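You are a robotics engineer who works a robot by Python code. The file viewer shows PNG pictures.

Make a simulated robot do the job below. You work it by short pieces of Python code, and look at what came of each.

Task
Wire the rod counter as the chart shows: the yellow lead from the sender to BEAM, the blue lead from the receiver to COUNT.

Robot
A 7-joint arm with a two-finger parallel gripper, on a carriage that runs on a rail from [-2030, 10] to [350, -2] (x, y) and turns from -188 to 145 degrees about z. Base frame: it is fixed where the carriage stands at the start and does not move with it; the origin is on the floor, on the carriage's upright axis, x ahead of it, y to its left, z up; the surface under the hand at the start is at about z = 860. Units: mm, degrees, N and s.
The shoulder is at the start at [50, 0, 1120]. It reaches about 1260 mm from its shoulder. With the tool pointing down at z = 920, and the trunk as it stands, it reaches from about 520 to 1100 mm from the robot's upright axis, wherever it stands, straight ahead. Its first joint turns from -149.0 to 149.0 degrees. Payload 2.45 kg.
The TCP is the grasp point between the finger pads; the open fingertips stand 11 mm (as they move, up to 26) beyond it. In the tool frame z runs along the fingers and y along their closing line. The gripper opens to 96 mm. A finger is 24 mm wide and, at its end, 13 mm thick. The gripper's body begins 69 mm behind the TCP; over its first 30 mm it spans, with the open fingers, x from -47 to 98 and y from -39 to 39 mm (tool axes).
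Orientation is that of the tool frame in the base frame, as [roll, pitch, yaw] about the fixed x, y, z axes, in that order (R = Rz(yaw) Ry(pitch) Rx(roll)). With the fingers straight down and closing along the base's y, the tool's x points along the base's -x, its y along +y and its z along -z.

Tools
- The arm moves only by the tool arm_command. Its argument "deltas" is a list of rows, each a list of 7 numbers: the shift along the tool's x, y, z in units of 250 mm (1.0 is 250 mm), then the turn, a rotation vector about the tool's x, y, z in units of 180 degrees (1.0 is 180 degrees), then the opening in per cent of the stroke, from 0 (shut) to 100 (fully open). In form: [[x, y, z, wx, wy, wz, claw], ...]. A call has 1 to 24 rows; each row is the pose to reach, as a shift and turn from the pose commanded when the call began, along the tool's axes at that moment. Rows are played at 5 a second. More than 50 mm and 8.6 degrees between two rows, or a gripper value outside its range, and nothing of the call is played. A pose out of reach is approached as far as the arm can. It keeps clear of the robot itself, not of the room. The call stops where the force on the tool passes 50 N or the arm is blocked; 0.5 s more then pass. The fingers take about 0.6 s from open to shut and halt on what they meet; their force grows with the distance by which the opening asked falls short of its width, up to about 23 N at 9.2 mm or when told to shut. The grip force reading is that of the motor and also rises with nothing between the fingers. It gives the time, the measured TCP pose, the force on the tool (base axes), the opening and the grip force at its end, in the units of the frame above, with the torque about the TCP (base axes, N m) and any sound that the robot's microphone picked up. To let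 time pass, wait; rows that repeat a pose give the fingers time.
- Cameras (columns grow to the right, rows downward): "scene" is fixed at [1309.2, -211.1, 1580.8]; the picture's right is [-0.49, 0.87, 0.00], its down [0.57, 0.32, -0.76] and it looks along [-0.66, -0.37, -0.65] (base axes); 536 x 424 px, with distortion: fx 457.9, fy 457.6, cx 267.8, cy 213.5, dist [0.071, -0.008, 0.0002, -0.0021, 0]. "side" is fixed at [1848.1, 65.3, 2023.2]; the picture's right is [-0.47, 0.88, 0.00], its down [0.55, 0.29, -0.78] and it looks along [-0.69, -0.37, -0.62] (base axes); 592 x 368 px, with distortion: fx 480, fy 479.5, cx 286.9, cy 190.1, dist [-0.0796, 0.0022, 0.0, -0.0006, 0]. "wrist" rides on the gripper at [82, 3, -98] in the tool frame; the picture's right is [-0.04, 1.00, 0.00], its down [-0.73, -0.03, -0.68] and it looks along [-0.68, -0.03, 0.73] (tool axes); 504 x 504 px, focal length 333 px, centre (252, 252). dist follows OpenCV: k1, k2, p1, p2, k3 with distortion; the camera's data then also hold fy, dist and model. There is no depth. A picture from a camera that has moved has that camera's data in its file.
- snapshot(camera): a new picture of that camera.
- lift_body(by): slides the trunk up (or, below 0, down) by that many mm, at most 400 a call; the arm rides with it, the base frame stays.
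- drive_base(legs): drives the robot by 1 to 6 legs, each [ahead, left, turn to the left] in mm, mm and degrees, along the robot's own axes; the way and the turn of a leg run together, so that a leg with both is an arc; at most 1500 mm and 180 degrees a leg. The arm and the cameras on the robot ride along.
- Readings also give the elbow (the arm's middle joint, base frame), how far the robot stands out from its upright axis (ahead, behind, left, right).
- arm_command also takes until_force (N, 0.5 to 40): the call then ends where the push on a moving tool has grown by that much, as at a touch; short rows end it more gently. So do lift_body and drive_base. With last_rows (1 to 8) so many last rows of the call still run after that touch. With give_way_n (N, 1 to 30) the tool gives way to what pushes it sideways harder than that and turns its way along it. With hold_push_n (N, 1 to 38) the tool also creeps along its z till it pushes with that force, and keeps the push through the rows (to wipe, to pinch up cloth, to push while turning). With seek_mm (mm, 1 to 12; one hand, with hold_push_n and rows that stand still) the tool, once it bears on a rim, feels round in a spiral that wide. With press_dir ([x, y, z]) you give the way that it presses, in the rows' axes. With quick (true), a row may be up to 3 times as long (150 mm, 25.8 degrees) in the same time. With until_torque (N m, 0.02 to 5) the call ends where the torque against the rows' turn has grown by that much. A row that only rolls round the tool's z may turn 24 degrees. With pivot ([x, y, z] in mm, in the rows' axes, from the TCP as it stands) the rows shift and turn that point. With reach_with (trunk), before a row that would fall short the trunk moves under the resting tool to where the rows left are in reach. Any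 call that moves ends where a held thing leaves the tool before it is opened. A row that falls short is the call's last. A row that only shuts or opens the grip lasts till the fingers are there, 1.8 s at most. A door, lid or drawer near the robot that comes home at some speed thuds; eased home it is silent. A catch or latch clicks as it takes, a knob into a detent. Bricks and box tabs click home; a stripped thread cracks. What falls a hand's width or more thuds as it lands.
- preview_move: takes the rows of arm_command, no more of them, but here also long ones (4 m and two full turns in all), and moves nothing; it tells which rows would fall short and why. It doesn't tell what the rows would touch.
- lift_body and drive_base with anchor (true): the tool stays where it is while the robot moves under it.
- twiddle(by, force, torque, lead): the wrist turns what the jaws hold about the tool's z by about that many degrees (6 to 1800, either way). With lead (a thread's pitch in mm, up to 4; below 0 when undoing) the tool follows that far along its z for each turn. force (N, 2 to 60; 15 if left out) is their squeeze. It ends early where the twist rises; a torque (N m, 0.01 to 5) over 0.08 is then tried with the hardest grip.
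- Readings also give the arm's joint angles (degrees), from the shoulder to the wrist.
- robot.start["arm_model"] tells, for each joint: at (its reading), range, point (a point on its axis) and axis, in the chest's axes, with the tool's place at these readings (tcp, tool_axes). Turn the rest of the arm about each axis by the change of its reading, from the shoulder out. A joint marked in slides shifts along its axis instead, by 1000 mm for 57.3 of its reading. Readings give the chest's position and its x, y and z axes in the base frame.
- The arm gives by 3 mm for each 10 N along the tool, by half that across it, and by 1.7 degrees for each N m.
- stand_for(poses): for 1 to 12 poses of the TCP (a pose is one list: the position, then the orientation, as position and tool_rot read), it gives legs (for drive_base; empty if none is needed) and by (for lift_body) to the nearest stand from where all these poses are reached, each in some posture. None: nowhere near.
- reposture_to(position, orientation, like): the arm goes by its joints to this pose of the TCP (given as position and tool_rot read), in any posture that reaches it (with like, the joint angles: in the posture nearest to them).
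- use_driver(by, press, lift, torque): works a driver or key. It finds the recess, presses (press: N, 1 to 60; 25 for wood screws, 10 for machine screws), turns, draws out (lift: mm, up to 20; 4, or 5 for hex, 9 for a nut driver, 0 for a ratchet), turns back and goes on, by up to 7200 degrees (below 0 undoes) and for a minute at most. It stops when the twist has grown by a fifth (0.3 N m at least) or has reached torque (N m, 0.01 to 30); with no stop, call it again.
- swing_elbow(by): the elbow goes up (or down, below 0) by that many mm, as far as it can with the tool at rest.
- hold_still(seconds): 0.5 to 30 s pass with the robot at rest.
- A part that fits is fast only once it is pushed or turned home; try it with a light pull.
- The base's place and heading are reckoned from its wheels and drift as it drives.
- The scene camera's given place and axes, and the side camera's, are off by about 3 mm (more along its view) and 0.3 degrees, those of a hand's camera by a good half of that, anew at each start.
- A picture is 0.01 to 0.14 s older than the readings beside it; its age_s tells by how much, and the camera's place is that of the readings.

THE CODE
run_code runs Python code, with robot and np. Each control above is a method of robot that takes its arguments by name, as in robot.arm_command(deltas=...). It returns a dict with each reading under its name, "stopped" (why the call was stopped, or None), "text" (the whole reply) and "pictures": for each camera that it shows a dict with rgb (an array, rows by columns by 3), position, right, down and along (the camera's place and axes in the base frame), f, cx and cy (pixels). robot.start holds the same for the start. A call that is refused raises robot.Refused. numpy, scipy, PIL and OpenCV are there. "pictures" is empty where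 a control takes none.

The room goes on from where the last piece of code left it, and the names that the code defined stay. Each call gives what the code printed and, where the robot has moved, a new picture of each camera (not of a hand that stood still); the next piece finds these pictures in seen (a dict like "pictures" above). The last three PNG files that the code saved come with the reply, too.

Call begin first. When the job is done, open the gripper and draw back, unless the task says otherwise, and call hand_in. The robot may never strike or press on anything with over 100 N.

Request:
begin()

```text
The code runs in /workdir/runs/start0.
t: 0.0
position: [430.0, -628.4, 1135.7]
tool_rot: [180.0, 0.1, 180.0]
contact_force: [-0.5, 0.4, 0.4]
torque: [0.02, -0.01, -0.06]
finger_gap: 96.0
gripper_force: 0.0
joint angles: [58.9, 107.5, 8.9, 8.9, 0.0, -107.5, -58.9]
elbow: [378.4, -546.3, 1322.5]
trunk travel left (down, up): [-625.0, 85.0]
robot x, y, heading: [0.1, -1.2, -0.1]
stands out: [560.0, 2241.0, 282.0, 698.0]
chest position: [0.2, -1.0, 1120.1]
chest axes: [[1.0, 0.0, 0.0], [0.0, 1.0, 0.0], [0.0, 0.0, 1.0]]
at 0 s; pictures: scene, wrist, side
```

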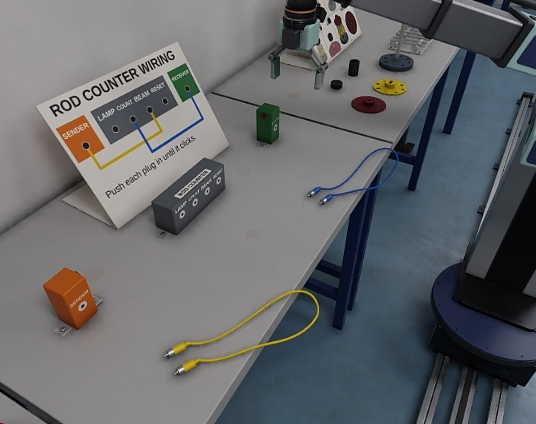

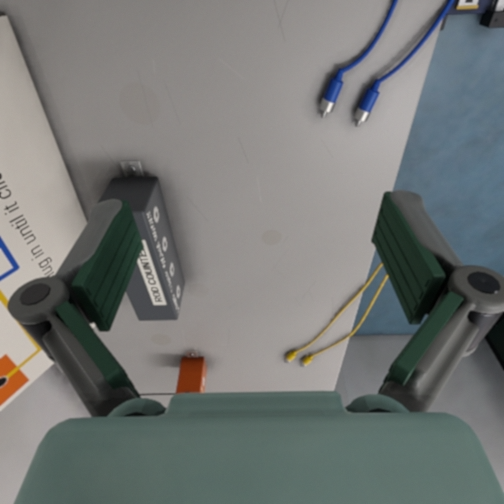

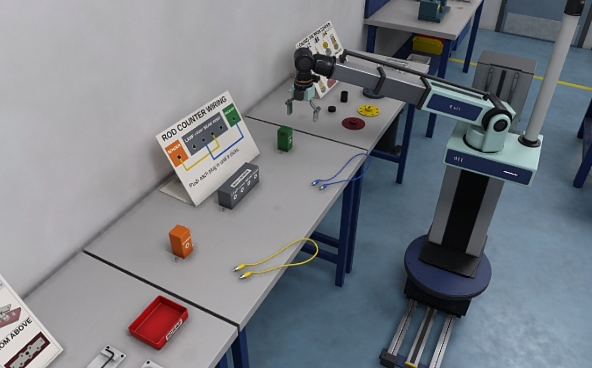

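```python
import cv2
from PIL import Image
print(robot.start.keys())
for k,v in robot.start.items():
    if k not in('pictures','text'): print(k,v)
for c,p in robot.start['pictures'].items():
    print(c,{k:(v if k!='rgb' else v.shape) for k,v in p.items()})
def save(p,name,box=None,s=2):
    im=Image.fromarray(p['rgb'] if isinstance(p,dict) else p)
    if box: im=im.crop(box)
    im=im.resize((int(im.width*s),int(im.height*s)),Image.LANCZOS); im.save(name)
P0=robot.start['pictures']
save(P0['scene'],'a.png',(20,30,300,350),4)
save(P0['scene'],'b.png',(130,80,420,400),4)
```

```text
dict_keys(['stopped', 'text', 't', 'position', 'tool_rot', 'contact_force', 'torque', 'finger_gap', 'gripper_force', 'joint angles', 'elbow', 'trunk travel left (down, up)', 'robot x, y, heading', 'stands out', 'chest position', 'chest axes', 'pictures', 'arm_model'])
stopped None
t 0.0
position [430.0, -628.4, 1135.7]
tool_rot [180.0, 0.1, 180.0]
contact_force [-0.5, 0.4, 0.4]
torque [0.02, -0.01, -0.06]
finger_gap 96.0
gripper_force 0.0
joint angles [58.9, 107.5, 8.9, 8.9, 0.0, -107.5, -58.9]
elbow [378.4, -546.3, 1322.5]
trunk travel left (down, up) [-625.0, 85.0]
robot x, y, heading [0.1, -1.2, -0.1]
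stands out [560.0, 2241.0, 282.0, 698.0]
chest position [0.2, -1.0, 1120.1]
chest axes [[1.0, 0.0, 0.0], [0.0, 1.0, 0.0], [0.0, 0.0, 1.0]]
arm_model {'at': [58.89, 107.51, 8.88, 8.88, 0.0, -107.51, -58.89], 'range': [[-147.0, 147.0], [38.0, 138.0], [0.0, 17.0], [0.0, 17.0], [-164.0, 164.0], [-115.0, 115.0], [-172.0, 172.0]], 'point': [[50.0, 0.0, -130.0], [50.0, 0.0, 0.0], [293.9, -404.2, 148.9], [380.1, -547.0, 201.6], [380.1, -547.0, 201.6], [429.3, -628.7, 231.7], [429.3, -628.7, 166.7]], 'axis': [[0.0, 0.0, -1.0], [-0.8562, -0.5166, 0.0], [0.4927, -0.8165, 0.3009], [0.4927, -0.8165, 0.3009], [0.4927, -0.8165, 0.3009], [-0.8562, -0.5166, 0.0], [0.0, -0.0001, -1.0]], 'slides': [False, False, True, True, False, False, False], 'tcp': [429.3, -628.7, 15.1], 'tool_axes': [[-1.0, 0.0001, 0.0], [0.0001, 1.0, -0.0001], [0.0, -0.0001, -1.0]]}
scene {'position': array([1309.2, -211.1, 1580.8]), 'right': array([-0.4901,  0.8716,  0.    ]), 'down': array([ 0.57  ,  0.3205, -0.7566]), 'along': array([-0.6595, -0.3708, -0.6539]), 'f': 457.9, 'cx': 267.8, 'cy': 213.5, 'fy': 457.6, 'dist': array([ 0.071 , -0.008 ,  0.0002, -0.0021,  0.    ]), 'model': 'radial', 'age_s': 0.094, 'rgb': (424, 536, 3)}
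wrist {'position': array([ 347.1, -626.3, 1233.1]), 'right': array([4.120e-02, 9.992e-01, 2.000e-04]), 'down': array([ 0.7329, -0.0304,  0.6796]), 'along': array([ 0.679 , -0.0279, -0.7336]), 'f': 332.7, 'cx': 252.0, 'cy': 252.0, 'age_s': 0.041, 'rgb': (504, 504, 3)}
side {'position': array([1848.1,   65.3, 2023.2]), 'right': array([-0.4735,  0.8808,  0.    ]), 'down': array([ 0.5476,  0.2944, -0.7832]), 'along': array([-0.6898, -0.3709, -0.6218]), 'f': 480.0, 'cx': 286.9, 'cy': 190.1, 'fy': 479.5, 'dist': array([-0.0796,  0.0022,  0.    , -0.0006,  0.    ]), 'model': 'radial', 'age_s': 0.054, 'rgb': (368, 592, 3)}
at 0 s; pictures: a.png, b.png
```

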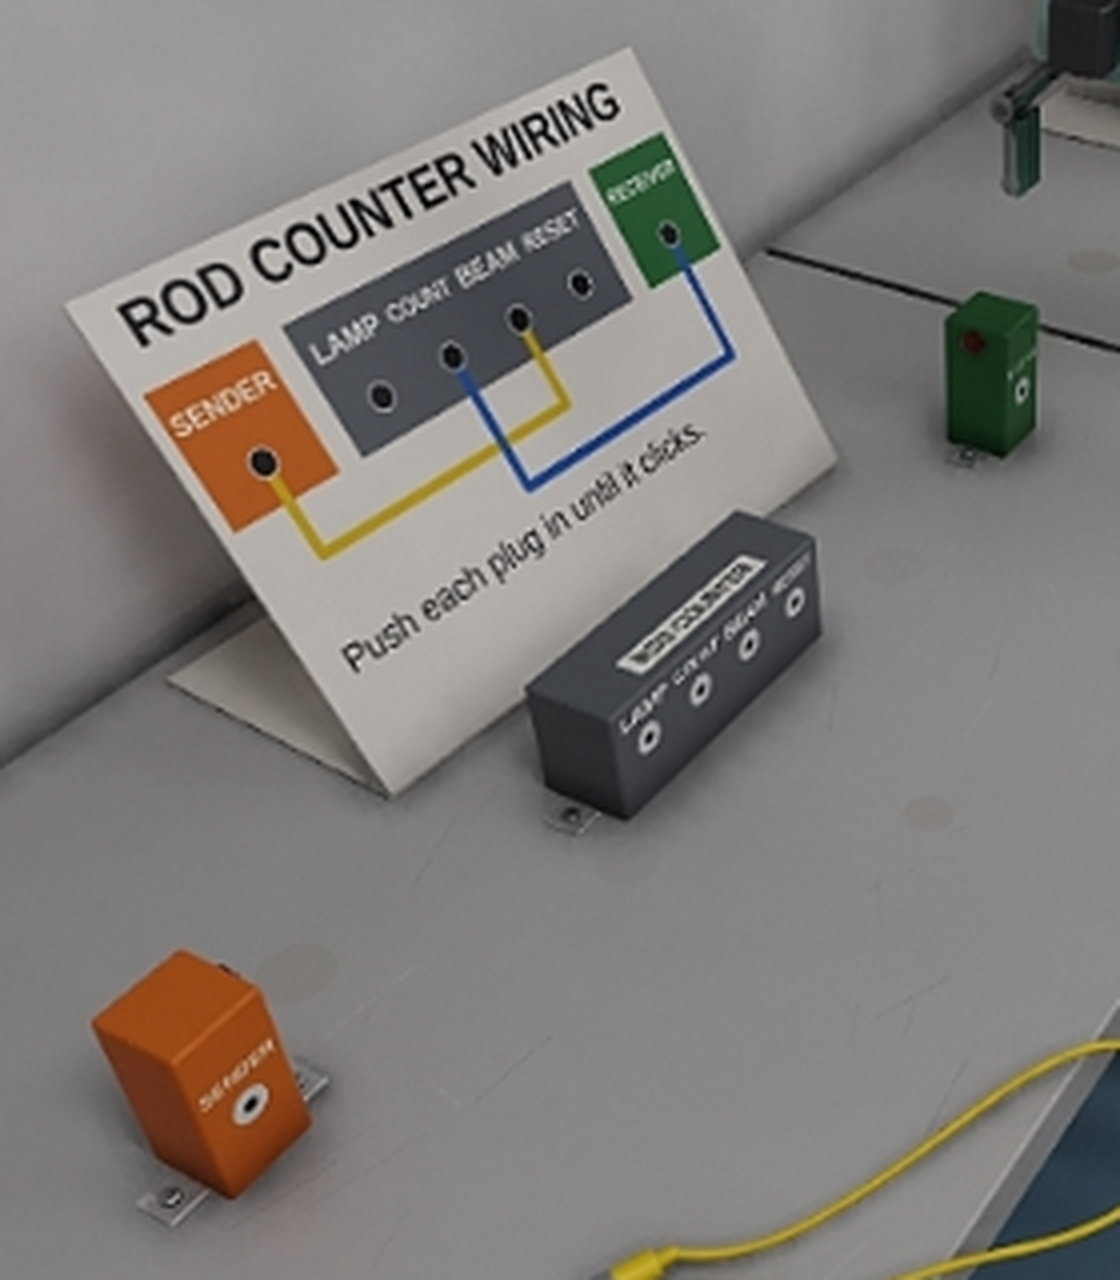

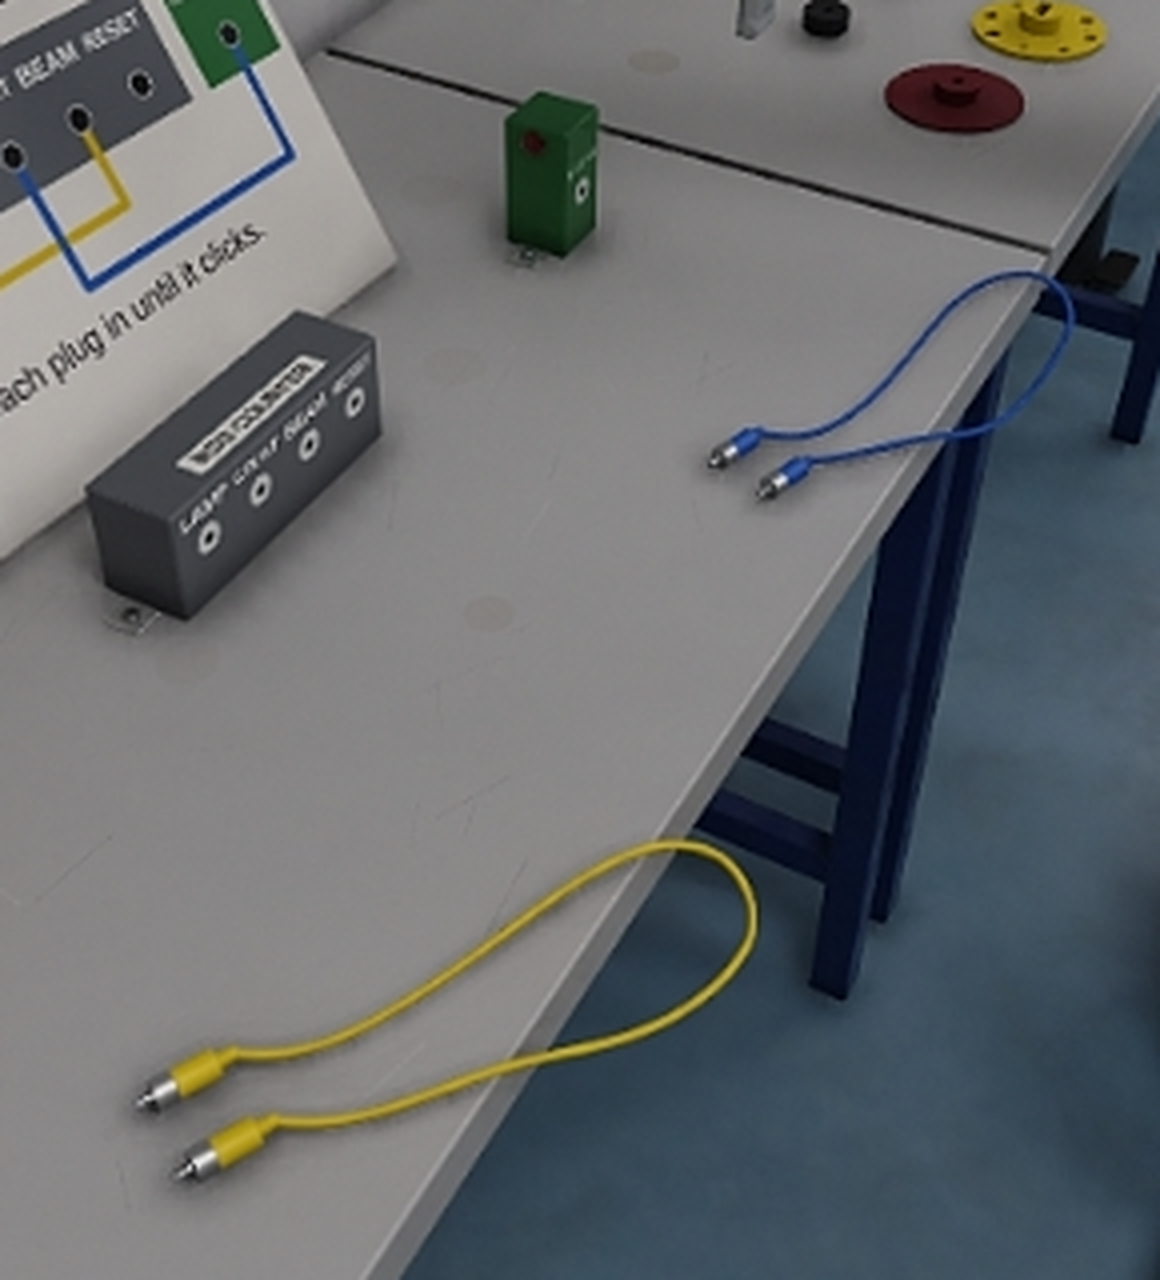

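```python
from scipy.spatial.transform import Rotation as Rot
np.set_printoptions(precision=2,suppress=True,linewidth=150)
def Kd(p):
    K=np.array([[p['f'],0,p['cx']],[0,p.get('fy',p['f']),p['cy']],[0,0,1.]])
    return K,np.array(p.get('dist',np.zeros(5)),float)
def Rc(p): return np.array([p['right'],p['down'],p['along']],float).T
def ray(p,uv):
    K,d=Kd(p); x=cv2.undistortPoints(np.array([[uv]],float),K,d)[0,0]
    v=Rc(p)@np.array([x[0],x[1],1]); return np.array(p['position'],float),v/np.linalg.norm(v)
def onz(p,uv,z):
    o,v=ray(p,uv); return o+v*(z-o[2])/v[2]
def onplane(p,uv,q,n):
    o,v=ray(p,uv); return o+v*(np.dot(np.array(q)-o,n))/np.dot(v,n)
def proj(p,X):
    K,d=Kd(p); X=np.atleast_2d(np.array(X,float)); c=(X-p['position'])@Rc(p)
    r=cv2.projectPoints(c,np.zeros(3),np.zeros(3),K,d)[0][:,0]
    return r[0] if len(r)==1 else r
def tri(obs):
    A=np.zeros((3,3));b=np.zeros(3)
    for p,uv in obs:
        o,v=ray(p,uv); M=np.eye(3)-np.outer(v,v); A+=M;b+=M@o
    X=np.linalg.solve(A,b)
    return X,[np.round(proj(p,X)-np.array(uv),1) for p,uv in obs]
S,W,D=P0['scene'],P0['wrist'],P0['side']
a=lambda u,v:(20+u/4-.5,30+v/4-.5); b=lambda u,v:(130+u/4-.5,80+v/4-.5)
print('blue1 tip',tri([(S,b(710,465)),(W,(323,116))]))
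print('blue2 tip',tri([(S,b(760,497)),(W,(358,125))]))
print('reset',tri([(S,a(795,602)),(W,(156,214))]))
print('beam',tri([(S,a(749,645)),(W,(164,244))]))
print('count',tri([(S,a(700,689)),(W,(171,270))]))
print('lamp',tri([(S,a(649,737)),(W,(178,291))]))
for n,uv in dict(y1t=b(140,1104),y1b=b(225,1060),y2t=b(177,1174),y2b=b(265,1128),b1t=b(710,465),b1b=b(760,435),b2t=b(760,497),b2b=b(808,465)).items(): print(n,onz(S,uv,867))
for n,uv in dict(sA=a(232,1198),sB=a(311,1135),rA=a(1003,456),rB=a(1035,435),cA=a(627,820),cB=a(820,634),chartA=a(392,797),chartB=a(838,463),e1=b(360,1275),e2=b(1048,252)).items(): print(n,onz(S,uv,860))
```

```text
blue1 tip (array([ 486.87, -558.52,  872.13]), [array([1.2, 0. ]), array([-2.7,  1.2])])
blue2 tip (array([ 498.63, -519.11,  871.15]), [array([ 1.3, -0. ]), array([-2.9,  1.2])])
reset (array([ 582.39, -755.08,  908.61]), [array([1.3, 0.8]), array([-2.7,  1.4])])
beam (array([ 630.78, -755.74,  908.23]), [array([1.1, 0.7]), array([-2.1,  1.2])])
count (array([ 678.94, -756.27,  908.75]), [array([1.1, 0.7]), array([-1.8,  1. ])])
lamp (array([ 726.17, -756.2 ,  907.4 ]), [array([1.3, 0.9]), array([-2. ,  1.2])])
y1t [1006.81 -587.02  867.  ]
y1b [ 971.62 -568.14  867.  ]
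y2t [1025.13 -552.24  867.  ]
y2b [ 990.09 -532.66  867.  ]
b1t [ 482.25 -563.81  867.  ]
b1b [ 439.07 -549.36  867.  ]
b2t [ 495.59 -523.62  867.  ]
b2b [ 452.36 -510.57  867.  ]
sA [1036.65 -765.17  860.  ]
sB [ 993.86 -759.93  860.  ]
rA [ 306.07 -766.83  860.  ]
rB [ 269.21 -760.18  860.  ]
cA [ 748.18 -765.64  860.  ]
cB [ 549.33 -765.95  860.  ]
chartA [ 798.14 -894.45  860.  ]
chartB [ 373.22 -866.39  860.  ]
e1 [1021.57 -462.66  860.  ]
e2 [ 129.35 -460.6   860.  ]
at 0 s; pictures: none, as the robot has not moved
```

```python
st={'r':robot.start,'claw':100.}
def RR(rpy): return Rot.from_euler('xyz',rpy,degrees=True).as_matrix()
def pose(r=None):
    r=r or st['r']; return np.array(r['position'],float),RR(r['tool_rot'])
def Rdown(yaw,tilt=0):
    # tilt>0: fingers lean toward tool -x (camera looks more level)
    return RR([180,0,yaw])@Rot.from_euler('y',-tilt,degrees=True).as_matrix()
def show(r):
    print({k:r.get(k) for k in ['t','position','tool_rot','contact_force','torque','finger_gap','gripper_force','stopped']}, 'J',r.get('joint angles'))
    for k in r:
        if 'sound' in k or 'heard' in k: print('SOUND',k,r[k])
def rows_to(p0,R0,way,step=40,ang=7,claw=None):
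    rows=[];pa,Ra=p0,R0
    for p1,R1 in way:
        p1=np.array(p1,float); R1=Ra if R1 is None else R1
        rv=Rot.from_matrix(Ra.T@R1).as_rotvec()
        n=int(max(1,np.ceil(np.linalg.norm(p1-pa)/step),np.ceil(np.degrees(np.linalg.norm(rv))/ang)))
        for i in range(1,n+1):
            p=pa+(p1-pa)*i/n; R=Ra@Rot.from_rotvec(rv*i/n).as_matrix()
            rows.append((p,R))
        pa,Ra=p1,R1
    return rows
def enc(p0,R0,rows,claw):
    return [list(map(float,list(R0.T@(p-p0)/250)+list(Rot.from_matrix(R0.T@R).as_rotvec()/np.pi)+[claw])) for p,R in rows]
def path(way,step=40,ang=7,claw=None,quiet=False,**kw):
    if claw is not None: st['claw']=claw
    p0,R0=pose(); rows=rows_to(p0,R0,way,step,ang)
    while rows:
        ch,rows=rows[:24],rows[24:]
        r=robot.arm_command(deltas=enc(p0,R0,ch,st['claw']),**kw); st['r']=r
        if r['stopped']: break
        p0,R0=ch[-1]
    if not quiet or r['stopped']: show(r)
    return r
def go(p,R=None,**kw): return path([(p,R)],**kw)
def prev(way):
    p0,R0=pose(); print(robot.preview_move(deltas=enc(p0,R0,[(np.array(p,float),R) for p,R in way],st['claw']))['text'])
def snap(c='wrist'):
    return robot.snapshot(camera=c)['pictures'][c]
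prev([((655,-640,1020),Rdown(90,15))])
r=go((655,-620,1020),Rdown(90,15)); print(r['text'])
V={}
V['c1']=snap(); save(V['c1'],'a.png')
```

```text
every row is in reach
{'t': 3.2, 'position': [652.3, -620.1, 1019.0], 'tool_rot': [-179.9, 15.2, 90.2], 'contact_force': [0.2, -0.4, 0.4], 'torque': [-0.01, 0.03, -0.02], 'finger_gap': 96.0, 'gripper_force': 0.0, 'stopped': None} J [43.0, 97.4, 10.7, 10.7, -11.2, -87.1, 46.4]
t: 3.2
position: [652.3, -620.1, 1019.0]
tool_rot: [-179.9, 15.2, 90.2]
contact_force: [0.2, -0.4, 0.4]
torque: [-0.01, 0.03, -0.02]
finger_gap: 96.0
gripper_force: 0.0
joint angles: [43.0, 97.4, 10.7, 10.7, -11.2, -87.1, 46.4]
elbow: [581.2, -497.4, 1214.7]
joints allow a turn about the tool's z of: [120.0, -210.0]
trunk travel left (down, up): [-625.0, 85.0]
robot x, y, heading: [0.1, -1.2, -0.1]
stands out: [722.0, 2241.0, 282.0, 645.0]
chest position: [0.2, -1.0, 1120.1]
chest axes: [[1.0, 0.0, 0.0], [0.0, 1.0, 0.0], [0.0, 0.0, 1.0]]
at 3 s; pictures: scene, wrist, side, a.png
```

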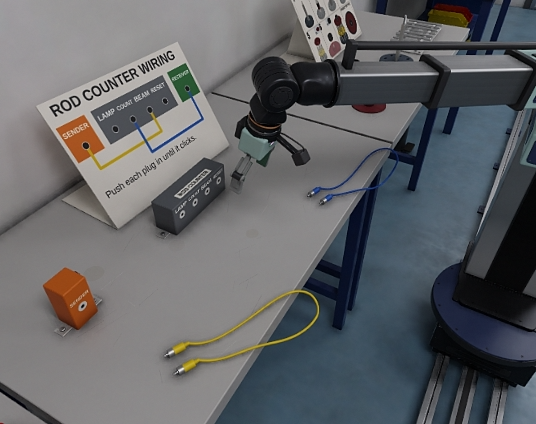

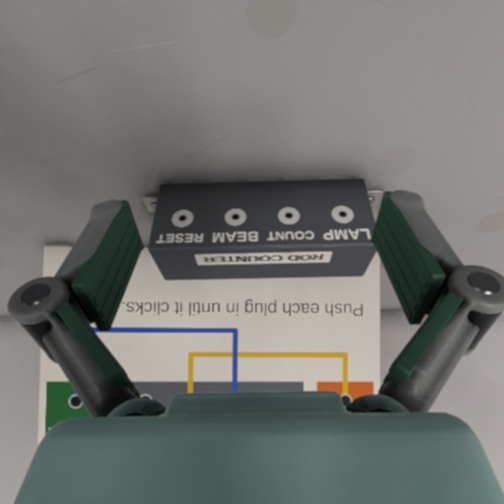

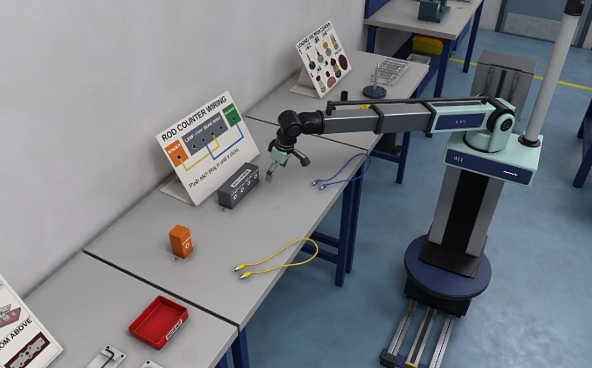

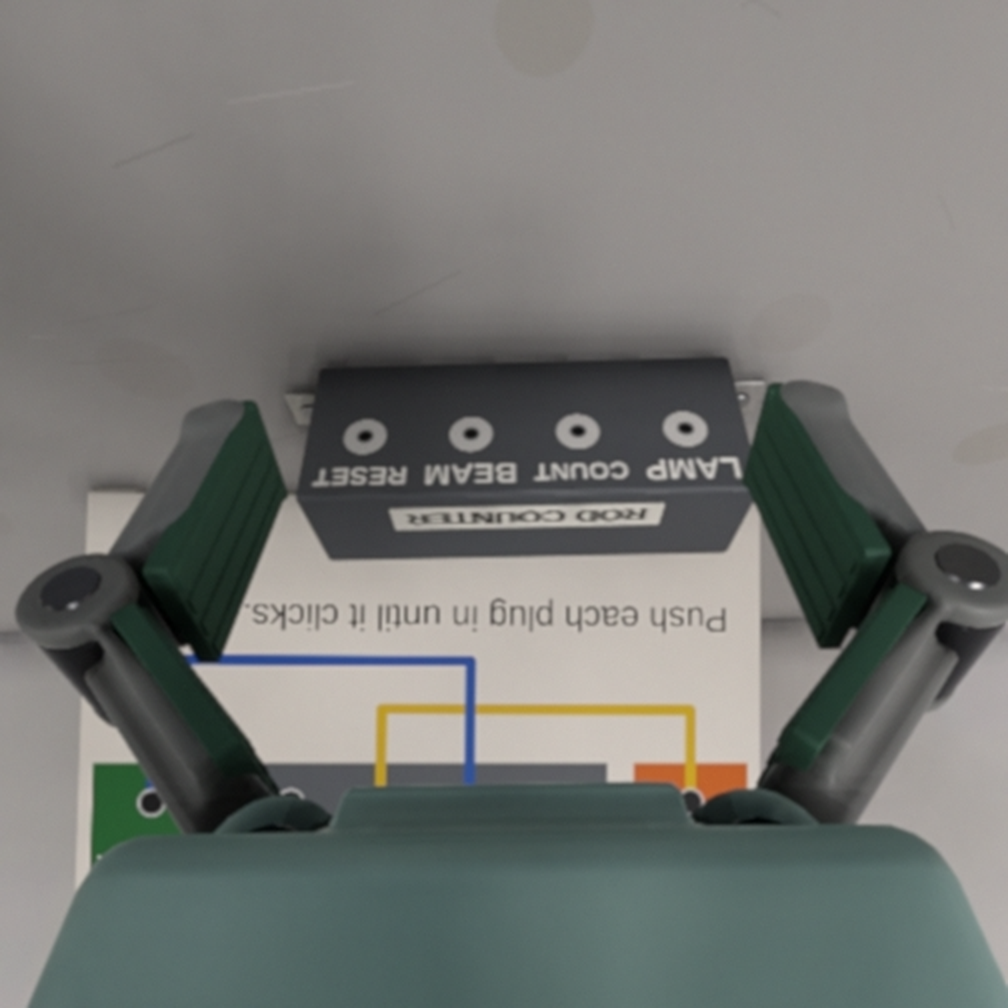

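```python
def look(name,p,R,**kw):
    r=go(p,R,quiet=True,**kw); r=robot.hold_still(seconds=0.5); st['r']=r
    r=robot.snapshot(camera='wrist'); V[name]=r['pictures']['wrist']; V[name]['tcp']=pose(); print(name,st['r']['position'],st['r']['tool_rot'],st['r']['joint angles'])
    return V[name]
def montage(ims,name,cols=2,s=1):
    ims=[i['rgb'] if isinstance(i,dict) else i for i in ims]
    while len(ims)%cols: ims.append(np.zeros_like(ims[0]))
    save(np.vstack([np.hstack(ims[i:i+cols]) for i in range(0,len(ims),cols)]),name,s=s)
V['c1']['tcp']=pose()
look('c2',(655,-705,935),Rdown(90,15))
look('c3',(600,-695,950),Rdown(115,15))
look('c4',(715,-695,950),Rdown(65,15))
look('c5',(655,-700,1000),Rdown(90,0))
montage([V[k] for k in['c2','c3','c4','c5']],'a.png',s=1.5)
```

```text
c2 [655.8, -705.1, 934.1] [180.0, 14.9, 89.8] [47.0, 91.4, 12.3, 12.3, -10.3, -80.6, 43.9]
c3 [600.2, -695.1, 950.5] [179.9, 14.9, 115.0] [50.8, 92.7, 10.7, 10.7, -3.7, -78.3, 14.5]
c4 [714.5, -693.7, 949.7] [180.0, 14.9, 65.0] [43.1, 92.4, 13.8, 13.8, -14.2, -87.8, 71.9]
c5 [656.0, -701.0, 1001.7] [179.8, 0.1, 90.2] [49.2, 96.0, 13.5, 13.5, 0.1, -95.8, 40.6]
at 12 s; pictures: scene, wrist, side, a.png
```

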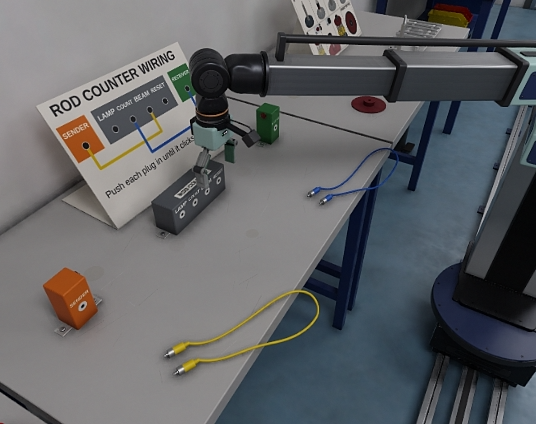

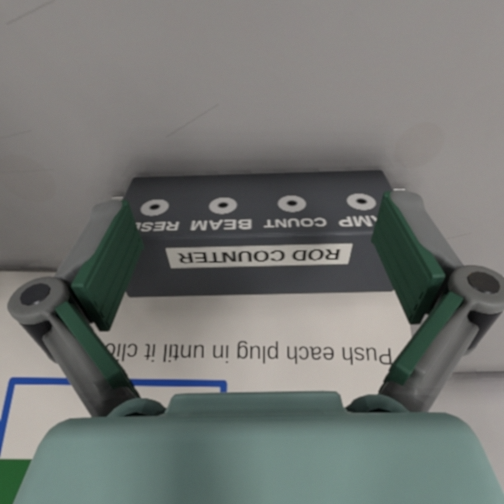

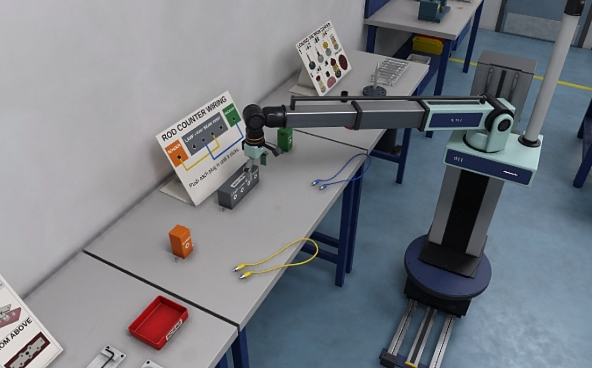

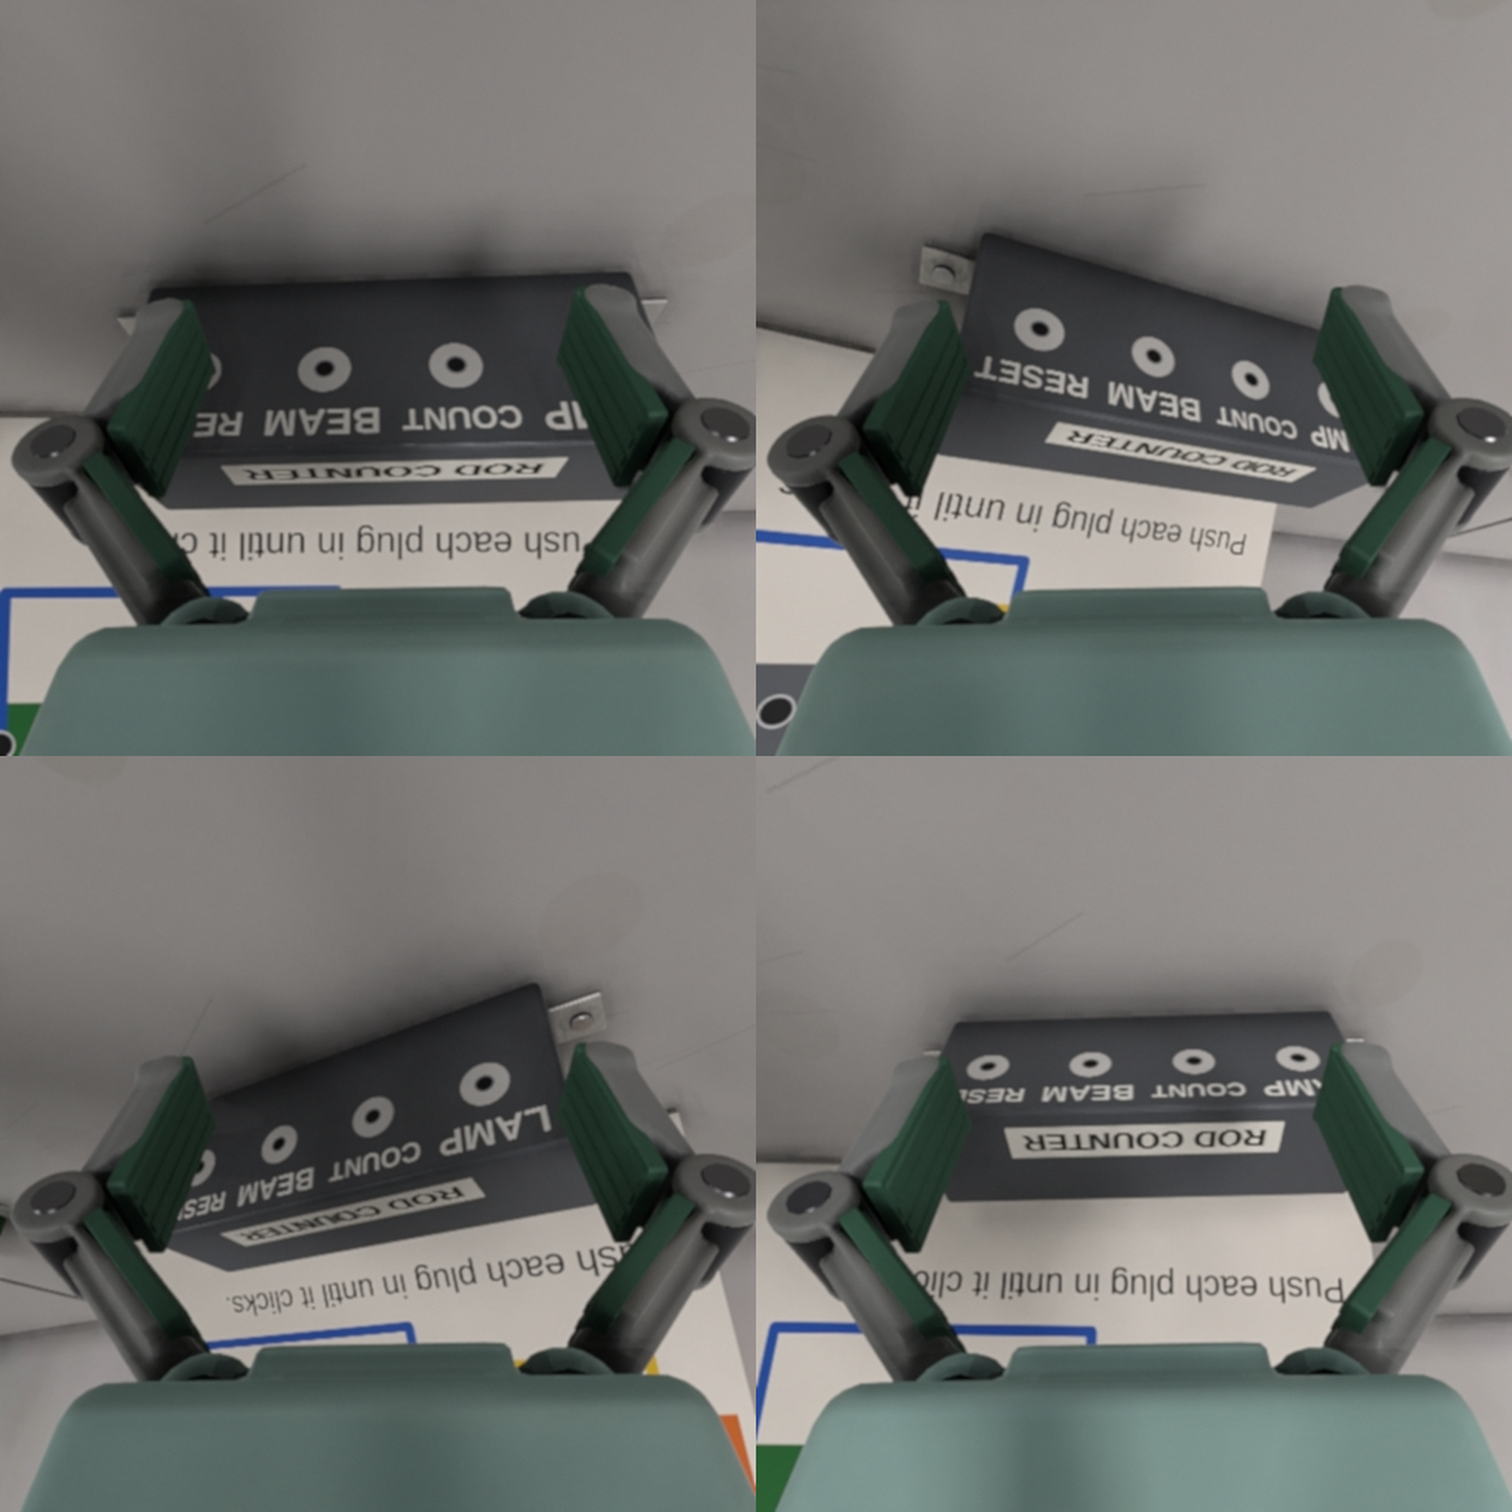

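```python
from scipy import ndimage as ndi
from scipy.optimize import least_squares
def hole(p,uv,rad=6):
    g=p['rgb'].astype(float).mean(2); u,v=uv
    for it in range(5):
        yy,xx=np.mgrid[:g.shape[0],:g.shape[1]]
        m=(xx-u)**2+(yy-v)**2<rad**2
        lo=g[m].min(); hi=np.percentile(g[m],90)
        w=np.clip((lo+hi)/2-g,0,None)*m
        u,v=(w*xx).sum()/w.sum(),(w*yy).sum()/w.sum()
    return np.array([u,v])
g={'c1':dict(reset=(182.5,218),beam=(235.5,217),count=(289,215.5),lamp=(342.5,214)),
'c2':dict(beam=(325/1.5,369/1.5),count=(456/1.5,365/1.5)),
'c3':dict(reset=((1040-756)/1.5,329/1.5),beam=((1154-756)/1.5,356/1.5),count=((1251-756)/1.5,380/1.5)),
'c4':dict(beam=(279/1.5,(1144-756)/1.5),count=(373/1.5,(1116-756)/1.5),lamp=(484/1.5,(1084-756)/1.5)),
'c5':dict(reset=((988-756)/1.5,(1066-756)/1.5),beam=((1090-756)/1.5,(1064-756)/1.5),count=((1194-756)/1.5,(1061-756)/1.5),lamp=((1298-756)/1.5,(1058-756)/1.5))}
OBS={}
for k,d in g.items():
    for n,uv in d.items(): OBS.setdefault(n,{})[k]=hole(V[k],uv,5 if k in('c1','c5') else 7)
for n,d in OBS.items(): print(n,tri([(V[k],uv) for k,uv in d.items()]))
for k in g:
    p,R=V[k]['tcp']; print(k,R.T@(V[k]['position']-p),(R.T@Rc(V[k])).T.ravel().round(4).tolist())
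save(V['c2'],'a.png',(180,210,340,290),8)
```

```text
reset (array([ 585.2 , -753.61,  904.73]), [array([0.4, 0.5]), array([-0.3, -0.4]), array([-0.1, -0.4])])
beam (array([ 633.22, -753.  ,  905.81]), [array([0.1, 0.6]), array([ 0.6, -0.6]), array([-0.1,  0.2]), array([ 0.1, -0.1]), array([-0.6, -0.5])])
count (array([ 681.22, -753.24,  905.88]), [array([0.2, 0.6]), array([ 0.3, -0.6]), array([-0.2,  0.2]), array([ 0.1, -0.1]), array([-0.5, -0.5])])
lamp (array([ 729.22, -753.69,  905.73]), [array([0.2, 0.5]), array([ 0.2, -0.3]), array([-0.6, -0.4])])
c1 [ 80.94   4.09 -96.81] [-0.0433, 0.9991, 0.0021, -0.7329, -0.0303, -0.6796, -0.6789, -0.031, 0.7336]
c2 [ 81.5    2.04 -97.43] [-0.041, 0.9991, -0.0006, -0.733, -0.0304, -0.6796, -0.679, -0.0274, 0.7337]
c3 [ 81.37   2.93 -98.12] [-0.0399, 0.9992, 0.0012, -0.7336, -0.0285, -0.6788, -0.6783, -0.0279, 0.7343]
c4 [ 81.07   3.32 -98.25] [-0.0403, 0.9991, 0.0024, -0.7333, -0.0278, -0.6793, -0.6787, -0.0292, 0.7339]
c5 [ 80.22   3.12 -96.83] [-0.0407, 0.9992, 0.0005, -0.7333, -0.0296, -0.6793, -0.6787, -0.0279, 0.734]
at 12 s; pictures: a.png
```

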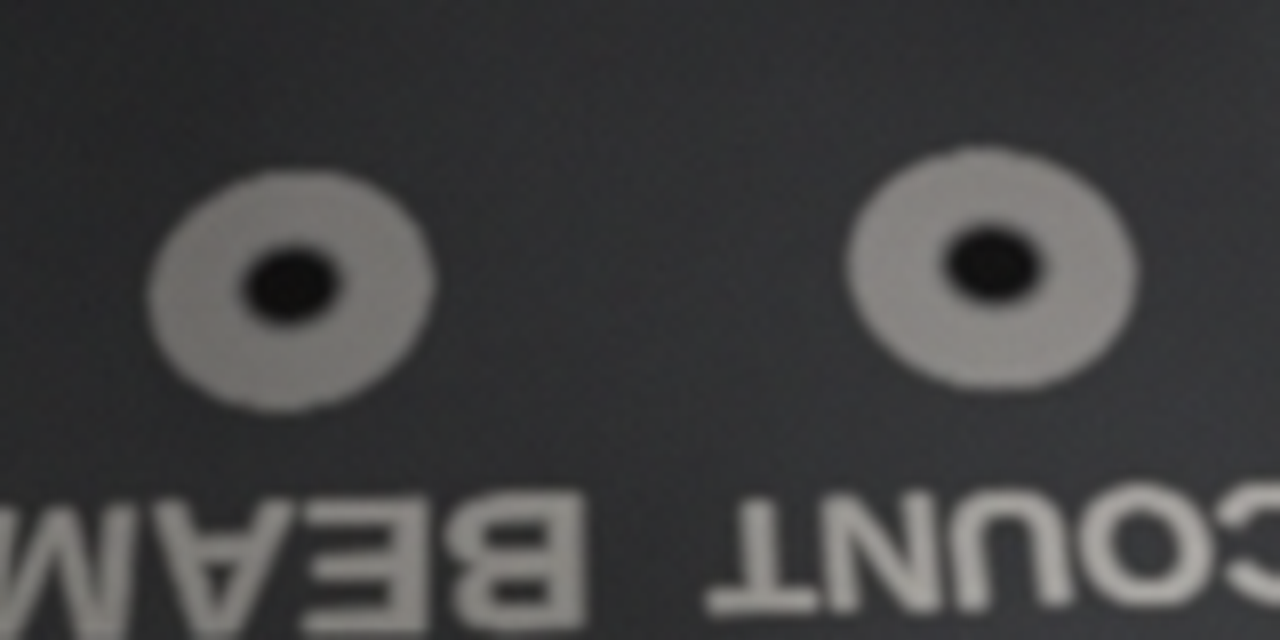

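```python
go((560,-620,1060),Rdown(90,0))
r=robot.drive_base(legs=[[300,0,0]]); st['r']=r; print(r['text'])
for w in [((1015,-730,925),Rdown(90)),((288,-730,925),Rdown(90)),((460,-530,888),Rdown(160)),((1000,-560,888),Rdown(153))]: prev([w])
```

```text
{'t': 13.0, 'position': [558.4, -620.7, 1057.9], 'tool_rot': [-179.6, 0.1, 89.6], 'contact_force': [-0.2, 0.0, -0.7], 'torque': [0.0, 0.05, 0.01], 'finger_gap': 96.0, 'gripper_force': 0.1, 'stopped': None} J [50.6, 100.9, 10.3, 10.3, -0.3, -101.1, 39.7]
t: 15.3
position: [851.2, -623.2, 1058.8]
tool_rot: [-179.6, 0.0, 89.5]
contact_force: [0.8, -0.7, -0.6]
torque: [-0.01, 0.02, 0.0]
finger_gap: 96.0
gripper_force: 0.0
joint angles: [50.6, 100.9, 10.3, 10.3, -0.4, -101.2, 39.7]
elbow: [791.4, -546.9, 1255.5]
trunk travel left (down, up): [-625.0, 85.0]
robot x, y, heading: [293.1, -3.6, -0.2]
stands out: [629.0, 2535.0, 282.0, 673.0]
chest position: [294.0, -0.4, 1119.8]
chest axes: [[1.0, -0.0022, -0.0001], [0.0022, 1.0, 0.0], [0.0001, 0.0, 1.0]]
every row is in reach
every row is in reach
every row is in reach
every row is in reach
at 15 s; pictures: scene, wrist, side
```

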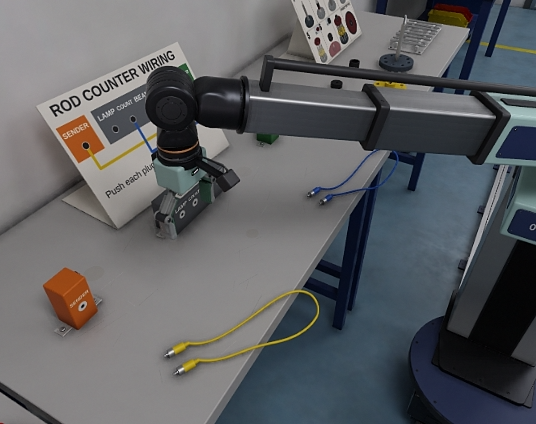

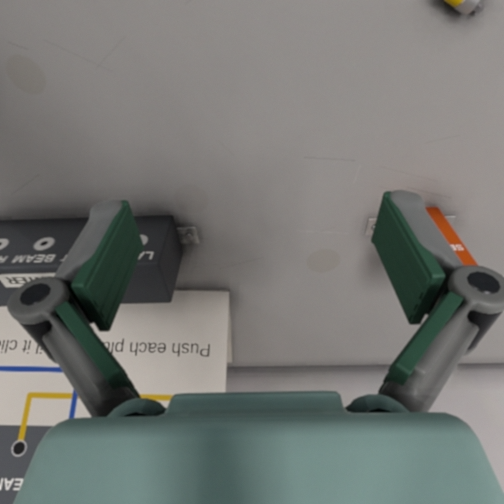

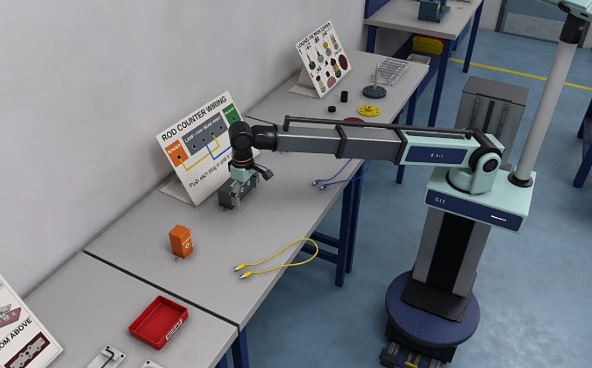

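```python
CAMOFF=np.array([81.2,3.0,-97.6])
Rtc=np.array([[-0.0407,0.9992,0.0005],[-0.7333,-0.0296,-0.6793],[-0.6787,-0.0282,0.7339]]).T
u,_,vt=np.linalg.svd(Rtc); Rtc=u@vt
def campose(p):
    R=Rc(p)@Rtc.T; u,_,vt=np.linalg.svd(R); R=u@vt
    return np.array(p['position'])-R@CAMOFF,R
LOG=[]
def pose(r=None):
    p=snap(); q=campose(p); LOG.append((st['r']['position'],st['r']['tool_rot'],p['position'],Rc(p)))
    return q
def rpy(R): return Rot.from_matrix(R).as_euler('xyz',degrees=True)
def look(name,p,R,**kw):
    r=go(p,R,quiet=True,**kw); r=robot.hold_still(seconds=0.5); st['r']=r
    V[name]=snap(); q=campose(V[name]); print(name,q[0],rpy(q[1]),st['r']['position'],st['r']['joint angles'])
    return V[name]
look('s1',(1015,-660,1010),Rdown(90,10))
look('s2',(1015,-700,935),Rdown(90,10))
look('s3',(985,-690,950),Rdown(120,15))
look('s4',(1045,-690,950),Rdown(60,15))
montage([V[k] for k in['s1','s2','s3','s4']],'a.png',s=1.5)
```

```text
s1 [1016.53 -661.03 1009.95] [-179.88    9.8    90.08] [1015.7, -660.1, 1010.9] [42.6, 96.5, 13.2, 13.2, -7.4, -89.8, 46.9]
s2 [1012.57 -698.    934.14] [179.88  10.27  89.93] [1013.2, -699.4, 934.8] [44.4, 91.6, 13.7, 13.7, -7.3, -84.4, 45.8]
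s3 [ 987.94 -691.06  950.01] [179.7   14.88 119.95] [986.7, -691.9, 950.5] [46.1, 92.6, 12.3, 12.3, -3.4, -78.0, 14.1]
s4 [1042.76 -690.52  950.36] [-179.94   15.01   60.06] [1043.9, -690.3, 949.8] [41.2, 92.3, 14.6, 14.6, -14.8, -89.4, 78.4]
at 24 s; pictures: scene, wrist, side, a.png
```

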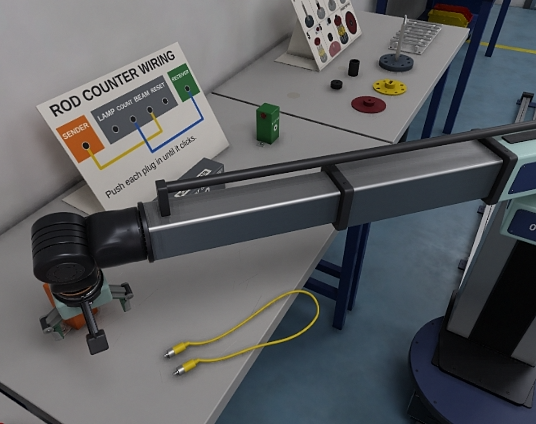

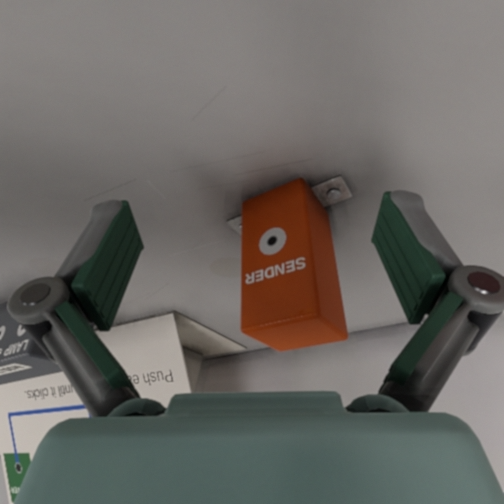

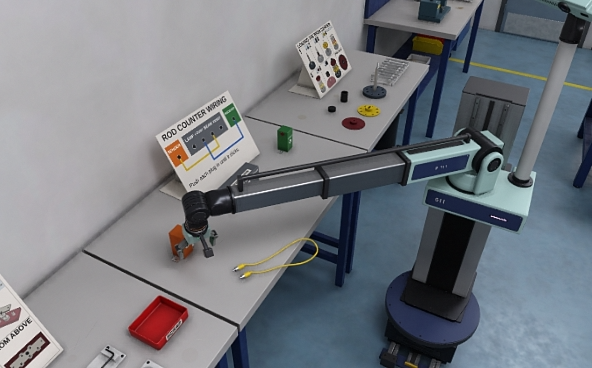

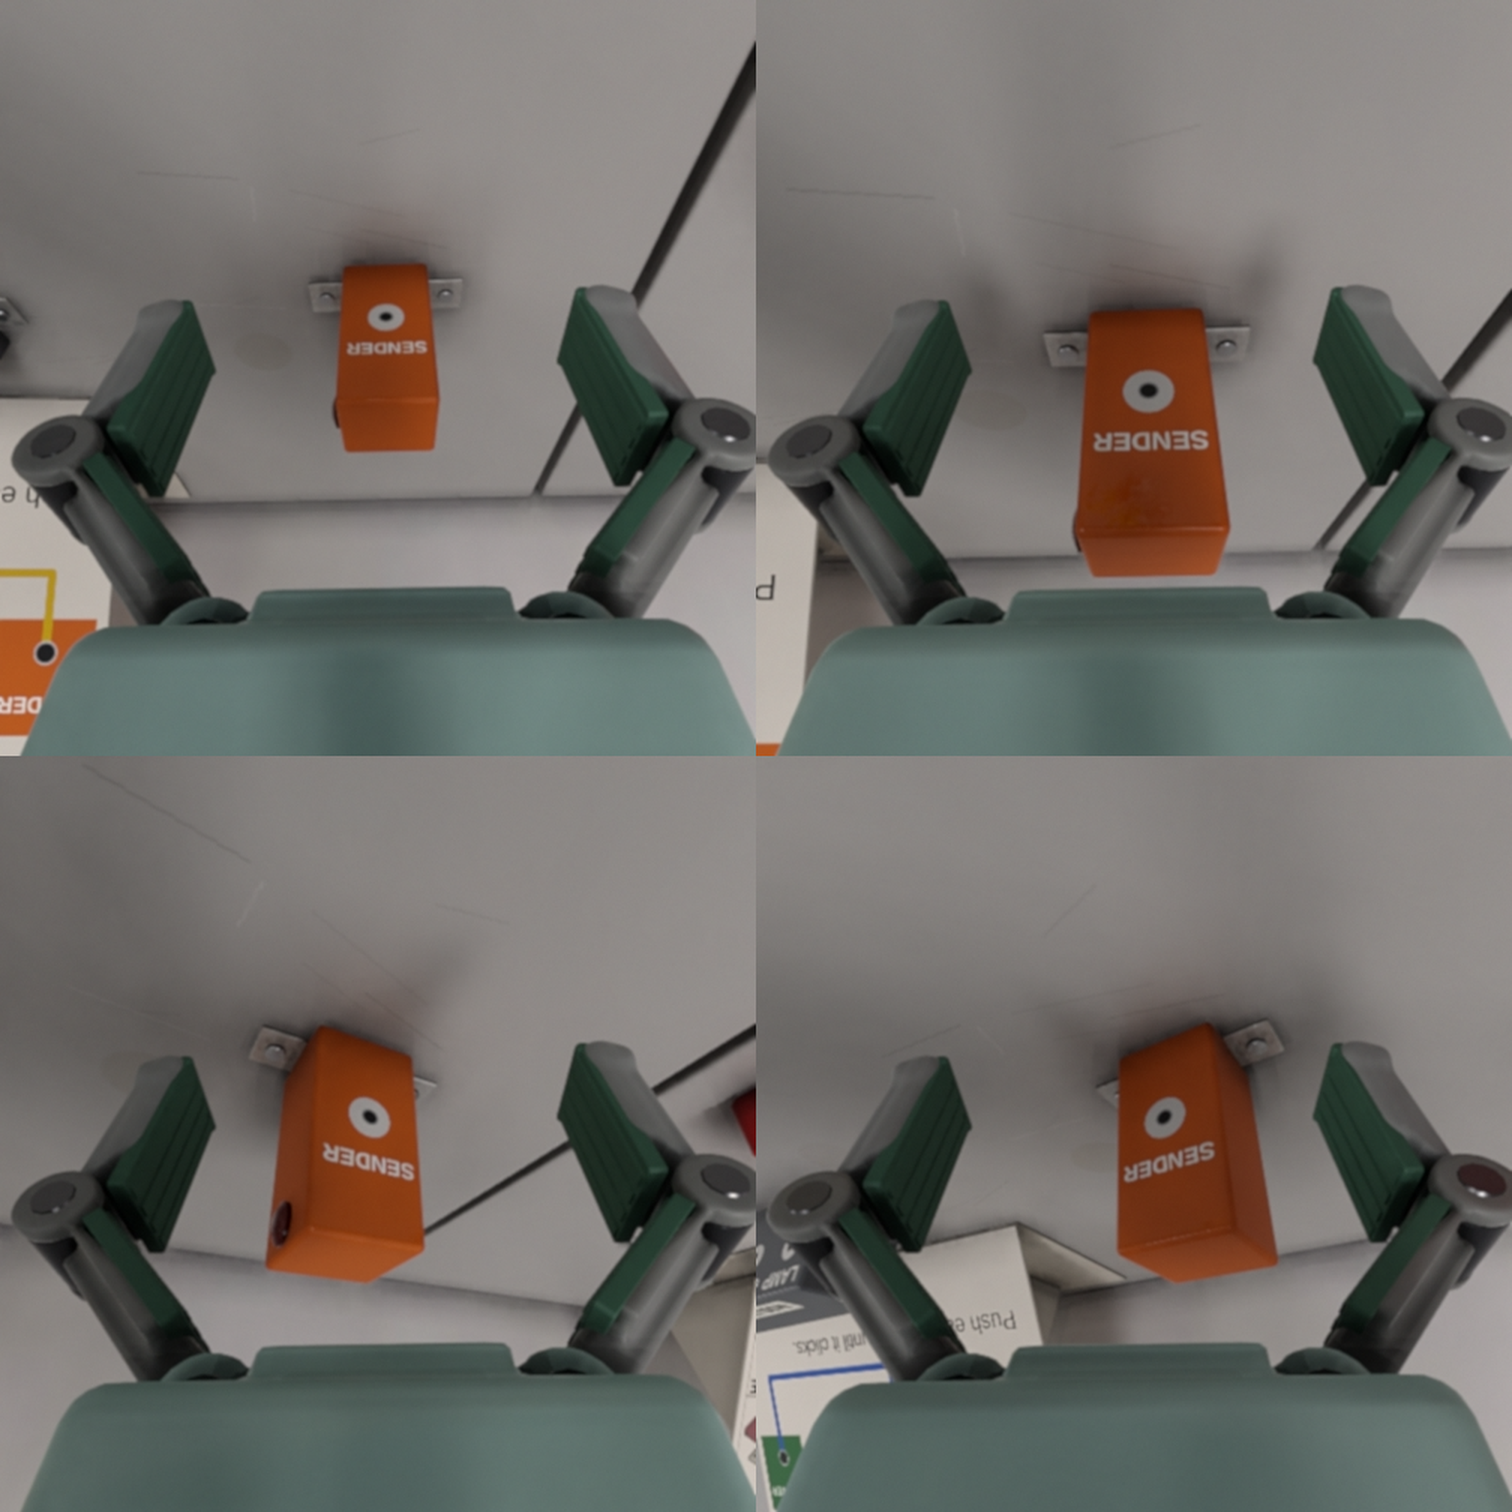

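```python
g2={'s1':(386/1.5,317/1.5),'s2':((1148-756)/1.5,390/1.5),'s3':(370/1.5,(1117-756)/1.5),'s4':((1164-756)/1.5,(1117-756)/1.5)}
OBS['sender']={k:hole(V[k],uv,5 if k=='s1' else 7) for k,uv in g2.items()}
X,e=tri([(V[k],uv) for k,uv in OBS['sender'].items()]); print('sender',X,e); SOCK={'sender':X}
go((1000,-650,1000),Rdown(80,10),quiet=True)
look('d1',(715,-690,950),Rdown(65,15))
look('d2',(655,-700,930),Rdown(90,10))
look('d3',(600,-690,950),Rdown(115,15))
go((500,-650,1000),Rdown(90,10),quiet=True)
look('r1',(288,-660,1010),Rdown(90,10))
look('r2',(288,-695,935),Rdown(90,10))
look('r3',(258,-690,950),Rdown(120,15))
look('r4',(318,-690,950),Rdown(60,15))
montage([V[k] for k in['r1','r2','r3','r4']],'a.png',s=1.5)
for n,X in dict(beam=(633,-753,906),count=(681,-753,906)).items():
    OBS[n+'2']={k:hole(V[k],proj(V[k],X),7) for k in['d1','d2','d3']}
    print(n,[OBS[n+'2'][k]-proj(V[k],X) for k in['d1','d2','d3']])
    X,e=tri([(V[k],uv) for k,uv in OBS[n+'2'].items()]); print(n,X,e); SOCK[n]=X
```

```text
sender [1016.49 -753.87  906.28] [array([-0.3,  0.1]), array([2., 0.]), array([-1.1,  1.1]), array([-1.2, -1.2])]
d1 [ 715.4  -690.86  949.67] [-179.52   14.84   64.99] [715.3, -688.4, 949.3] [58.1, 92.9, 8.4, 8.4, -12.7, -85.3, 57.1]
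d2 [ 654.61 -700.5   930.36] [179.73  10.35  89.68] [654.4, -697.4, 929.0] [64.7, 91.8, 7.7, 7.7, -4.2, -82.3, 25.8]
d3 [ 600.91 -687.19  950.32] [-179.94   14.54  115.51] [601.4, -687.3, 950.0] [69.8, 93.3, 6.3, 6.3, 1.3, -78.7, -5.4]
r1 [ 288.18 -661.13 1010.  ] [-179.77    9.88   89.86] [288.8, -661.2, 1009.4] [94.9, 99.3, 5.0, 5.0, 0.6, -89.4, -4.8]
r2 [ 288.15 -695.03  932.54] [-179.99   10.21   90.33] [287.2, -693.1, 932.7] [94.9, 92.2, 5.7, 5.7, 1.0, -82.0, -5.3]
r3 [ 258.2  -689.16  952.3 ] [179.91  14.81 119.71] [257.8, -690.2, 951.1] [100.1, 93.6, 5.5, 5.5, 9.7, -82.2, -40.2]
r4 [ 317.31 -691.44  949.61] [179.68  15.05  60.01] [316.7, -691.1, 950.3] [89.9, 93.5, 5.2, 5.2, -7.4, -80.3, 30.3]
beam [array([0.68, 1.05]), array([0.65, 2.79]), array([ 0.1 , -0.26])]
beam [ 633.18 -753.6   906.47] [array([-0. , -0.1]), array([-0.2, -1.5]), array([-0.2,  1.4])]
count [array([0.57, 1.58]), array([0.  , 3.01]), array([ 0.04, -0.17])]
count [ 681.   -753.55  906.68] [array([-0.2, -0.3]), array([ 0. , -1.4]), array([-0.4,  1.4])]
at 42 s; pictures: scene, wrist, side, a.png
```

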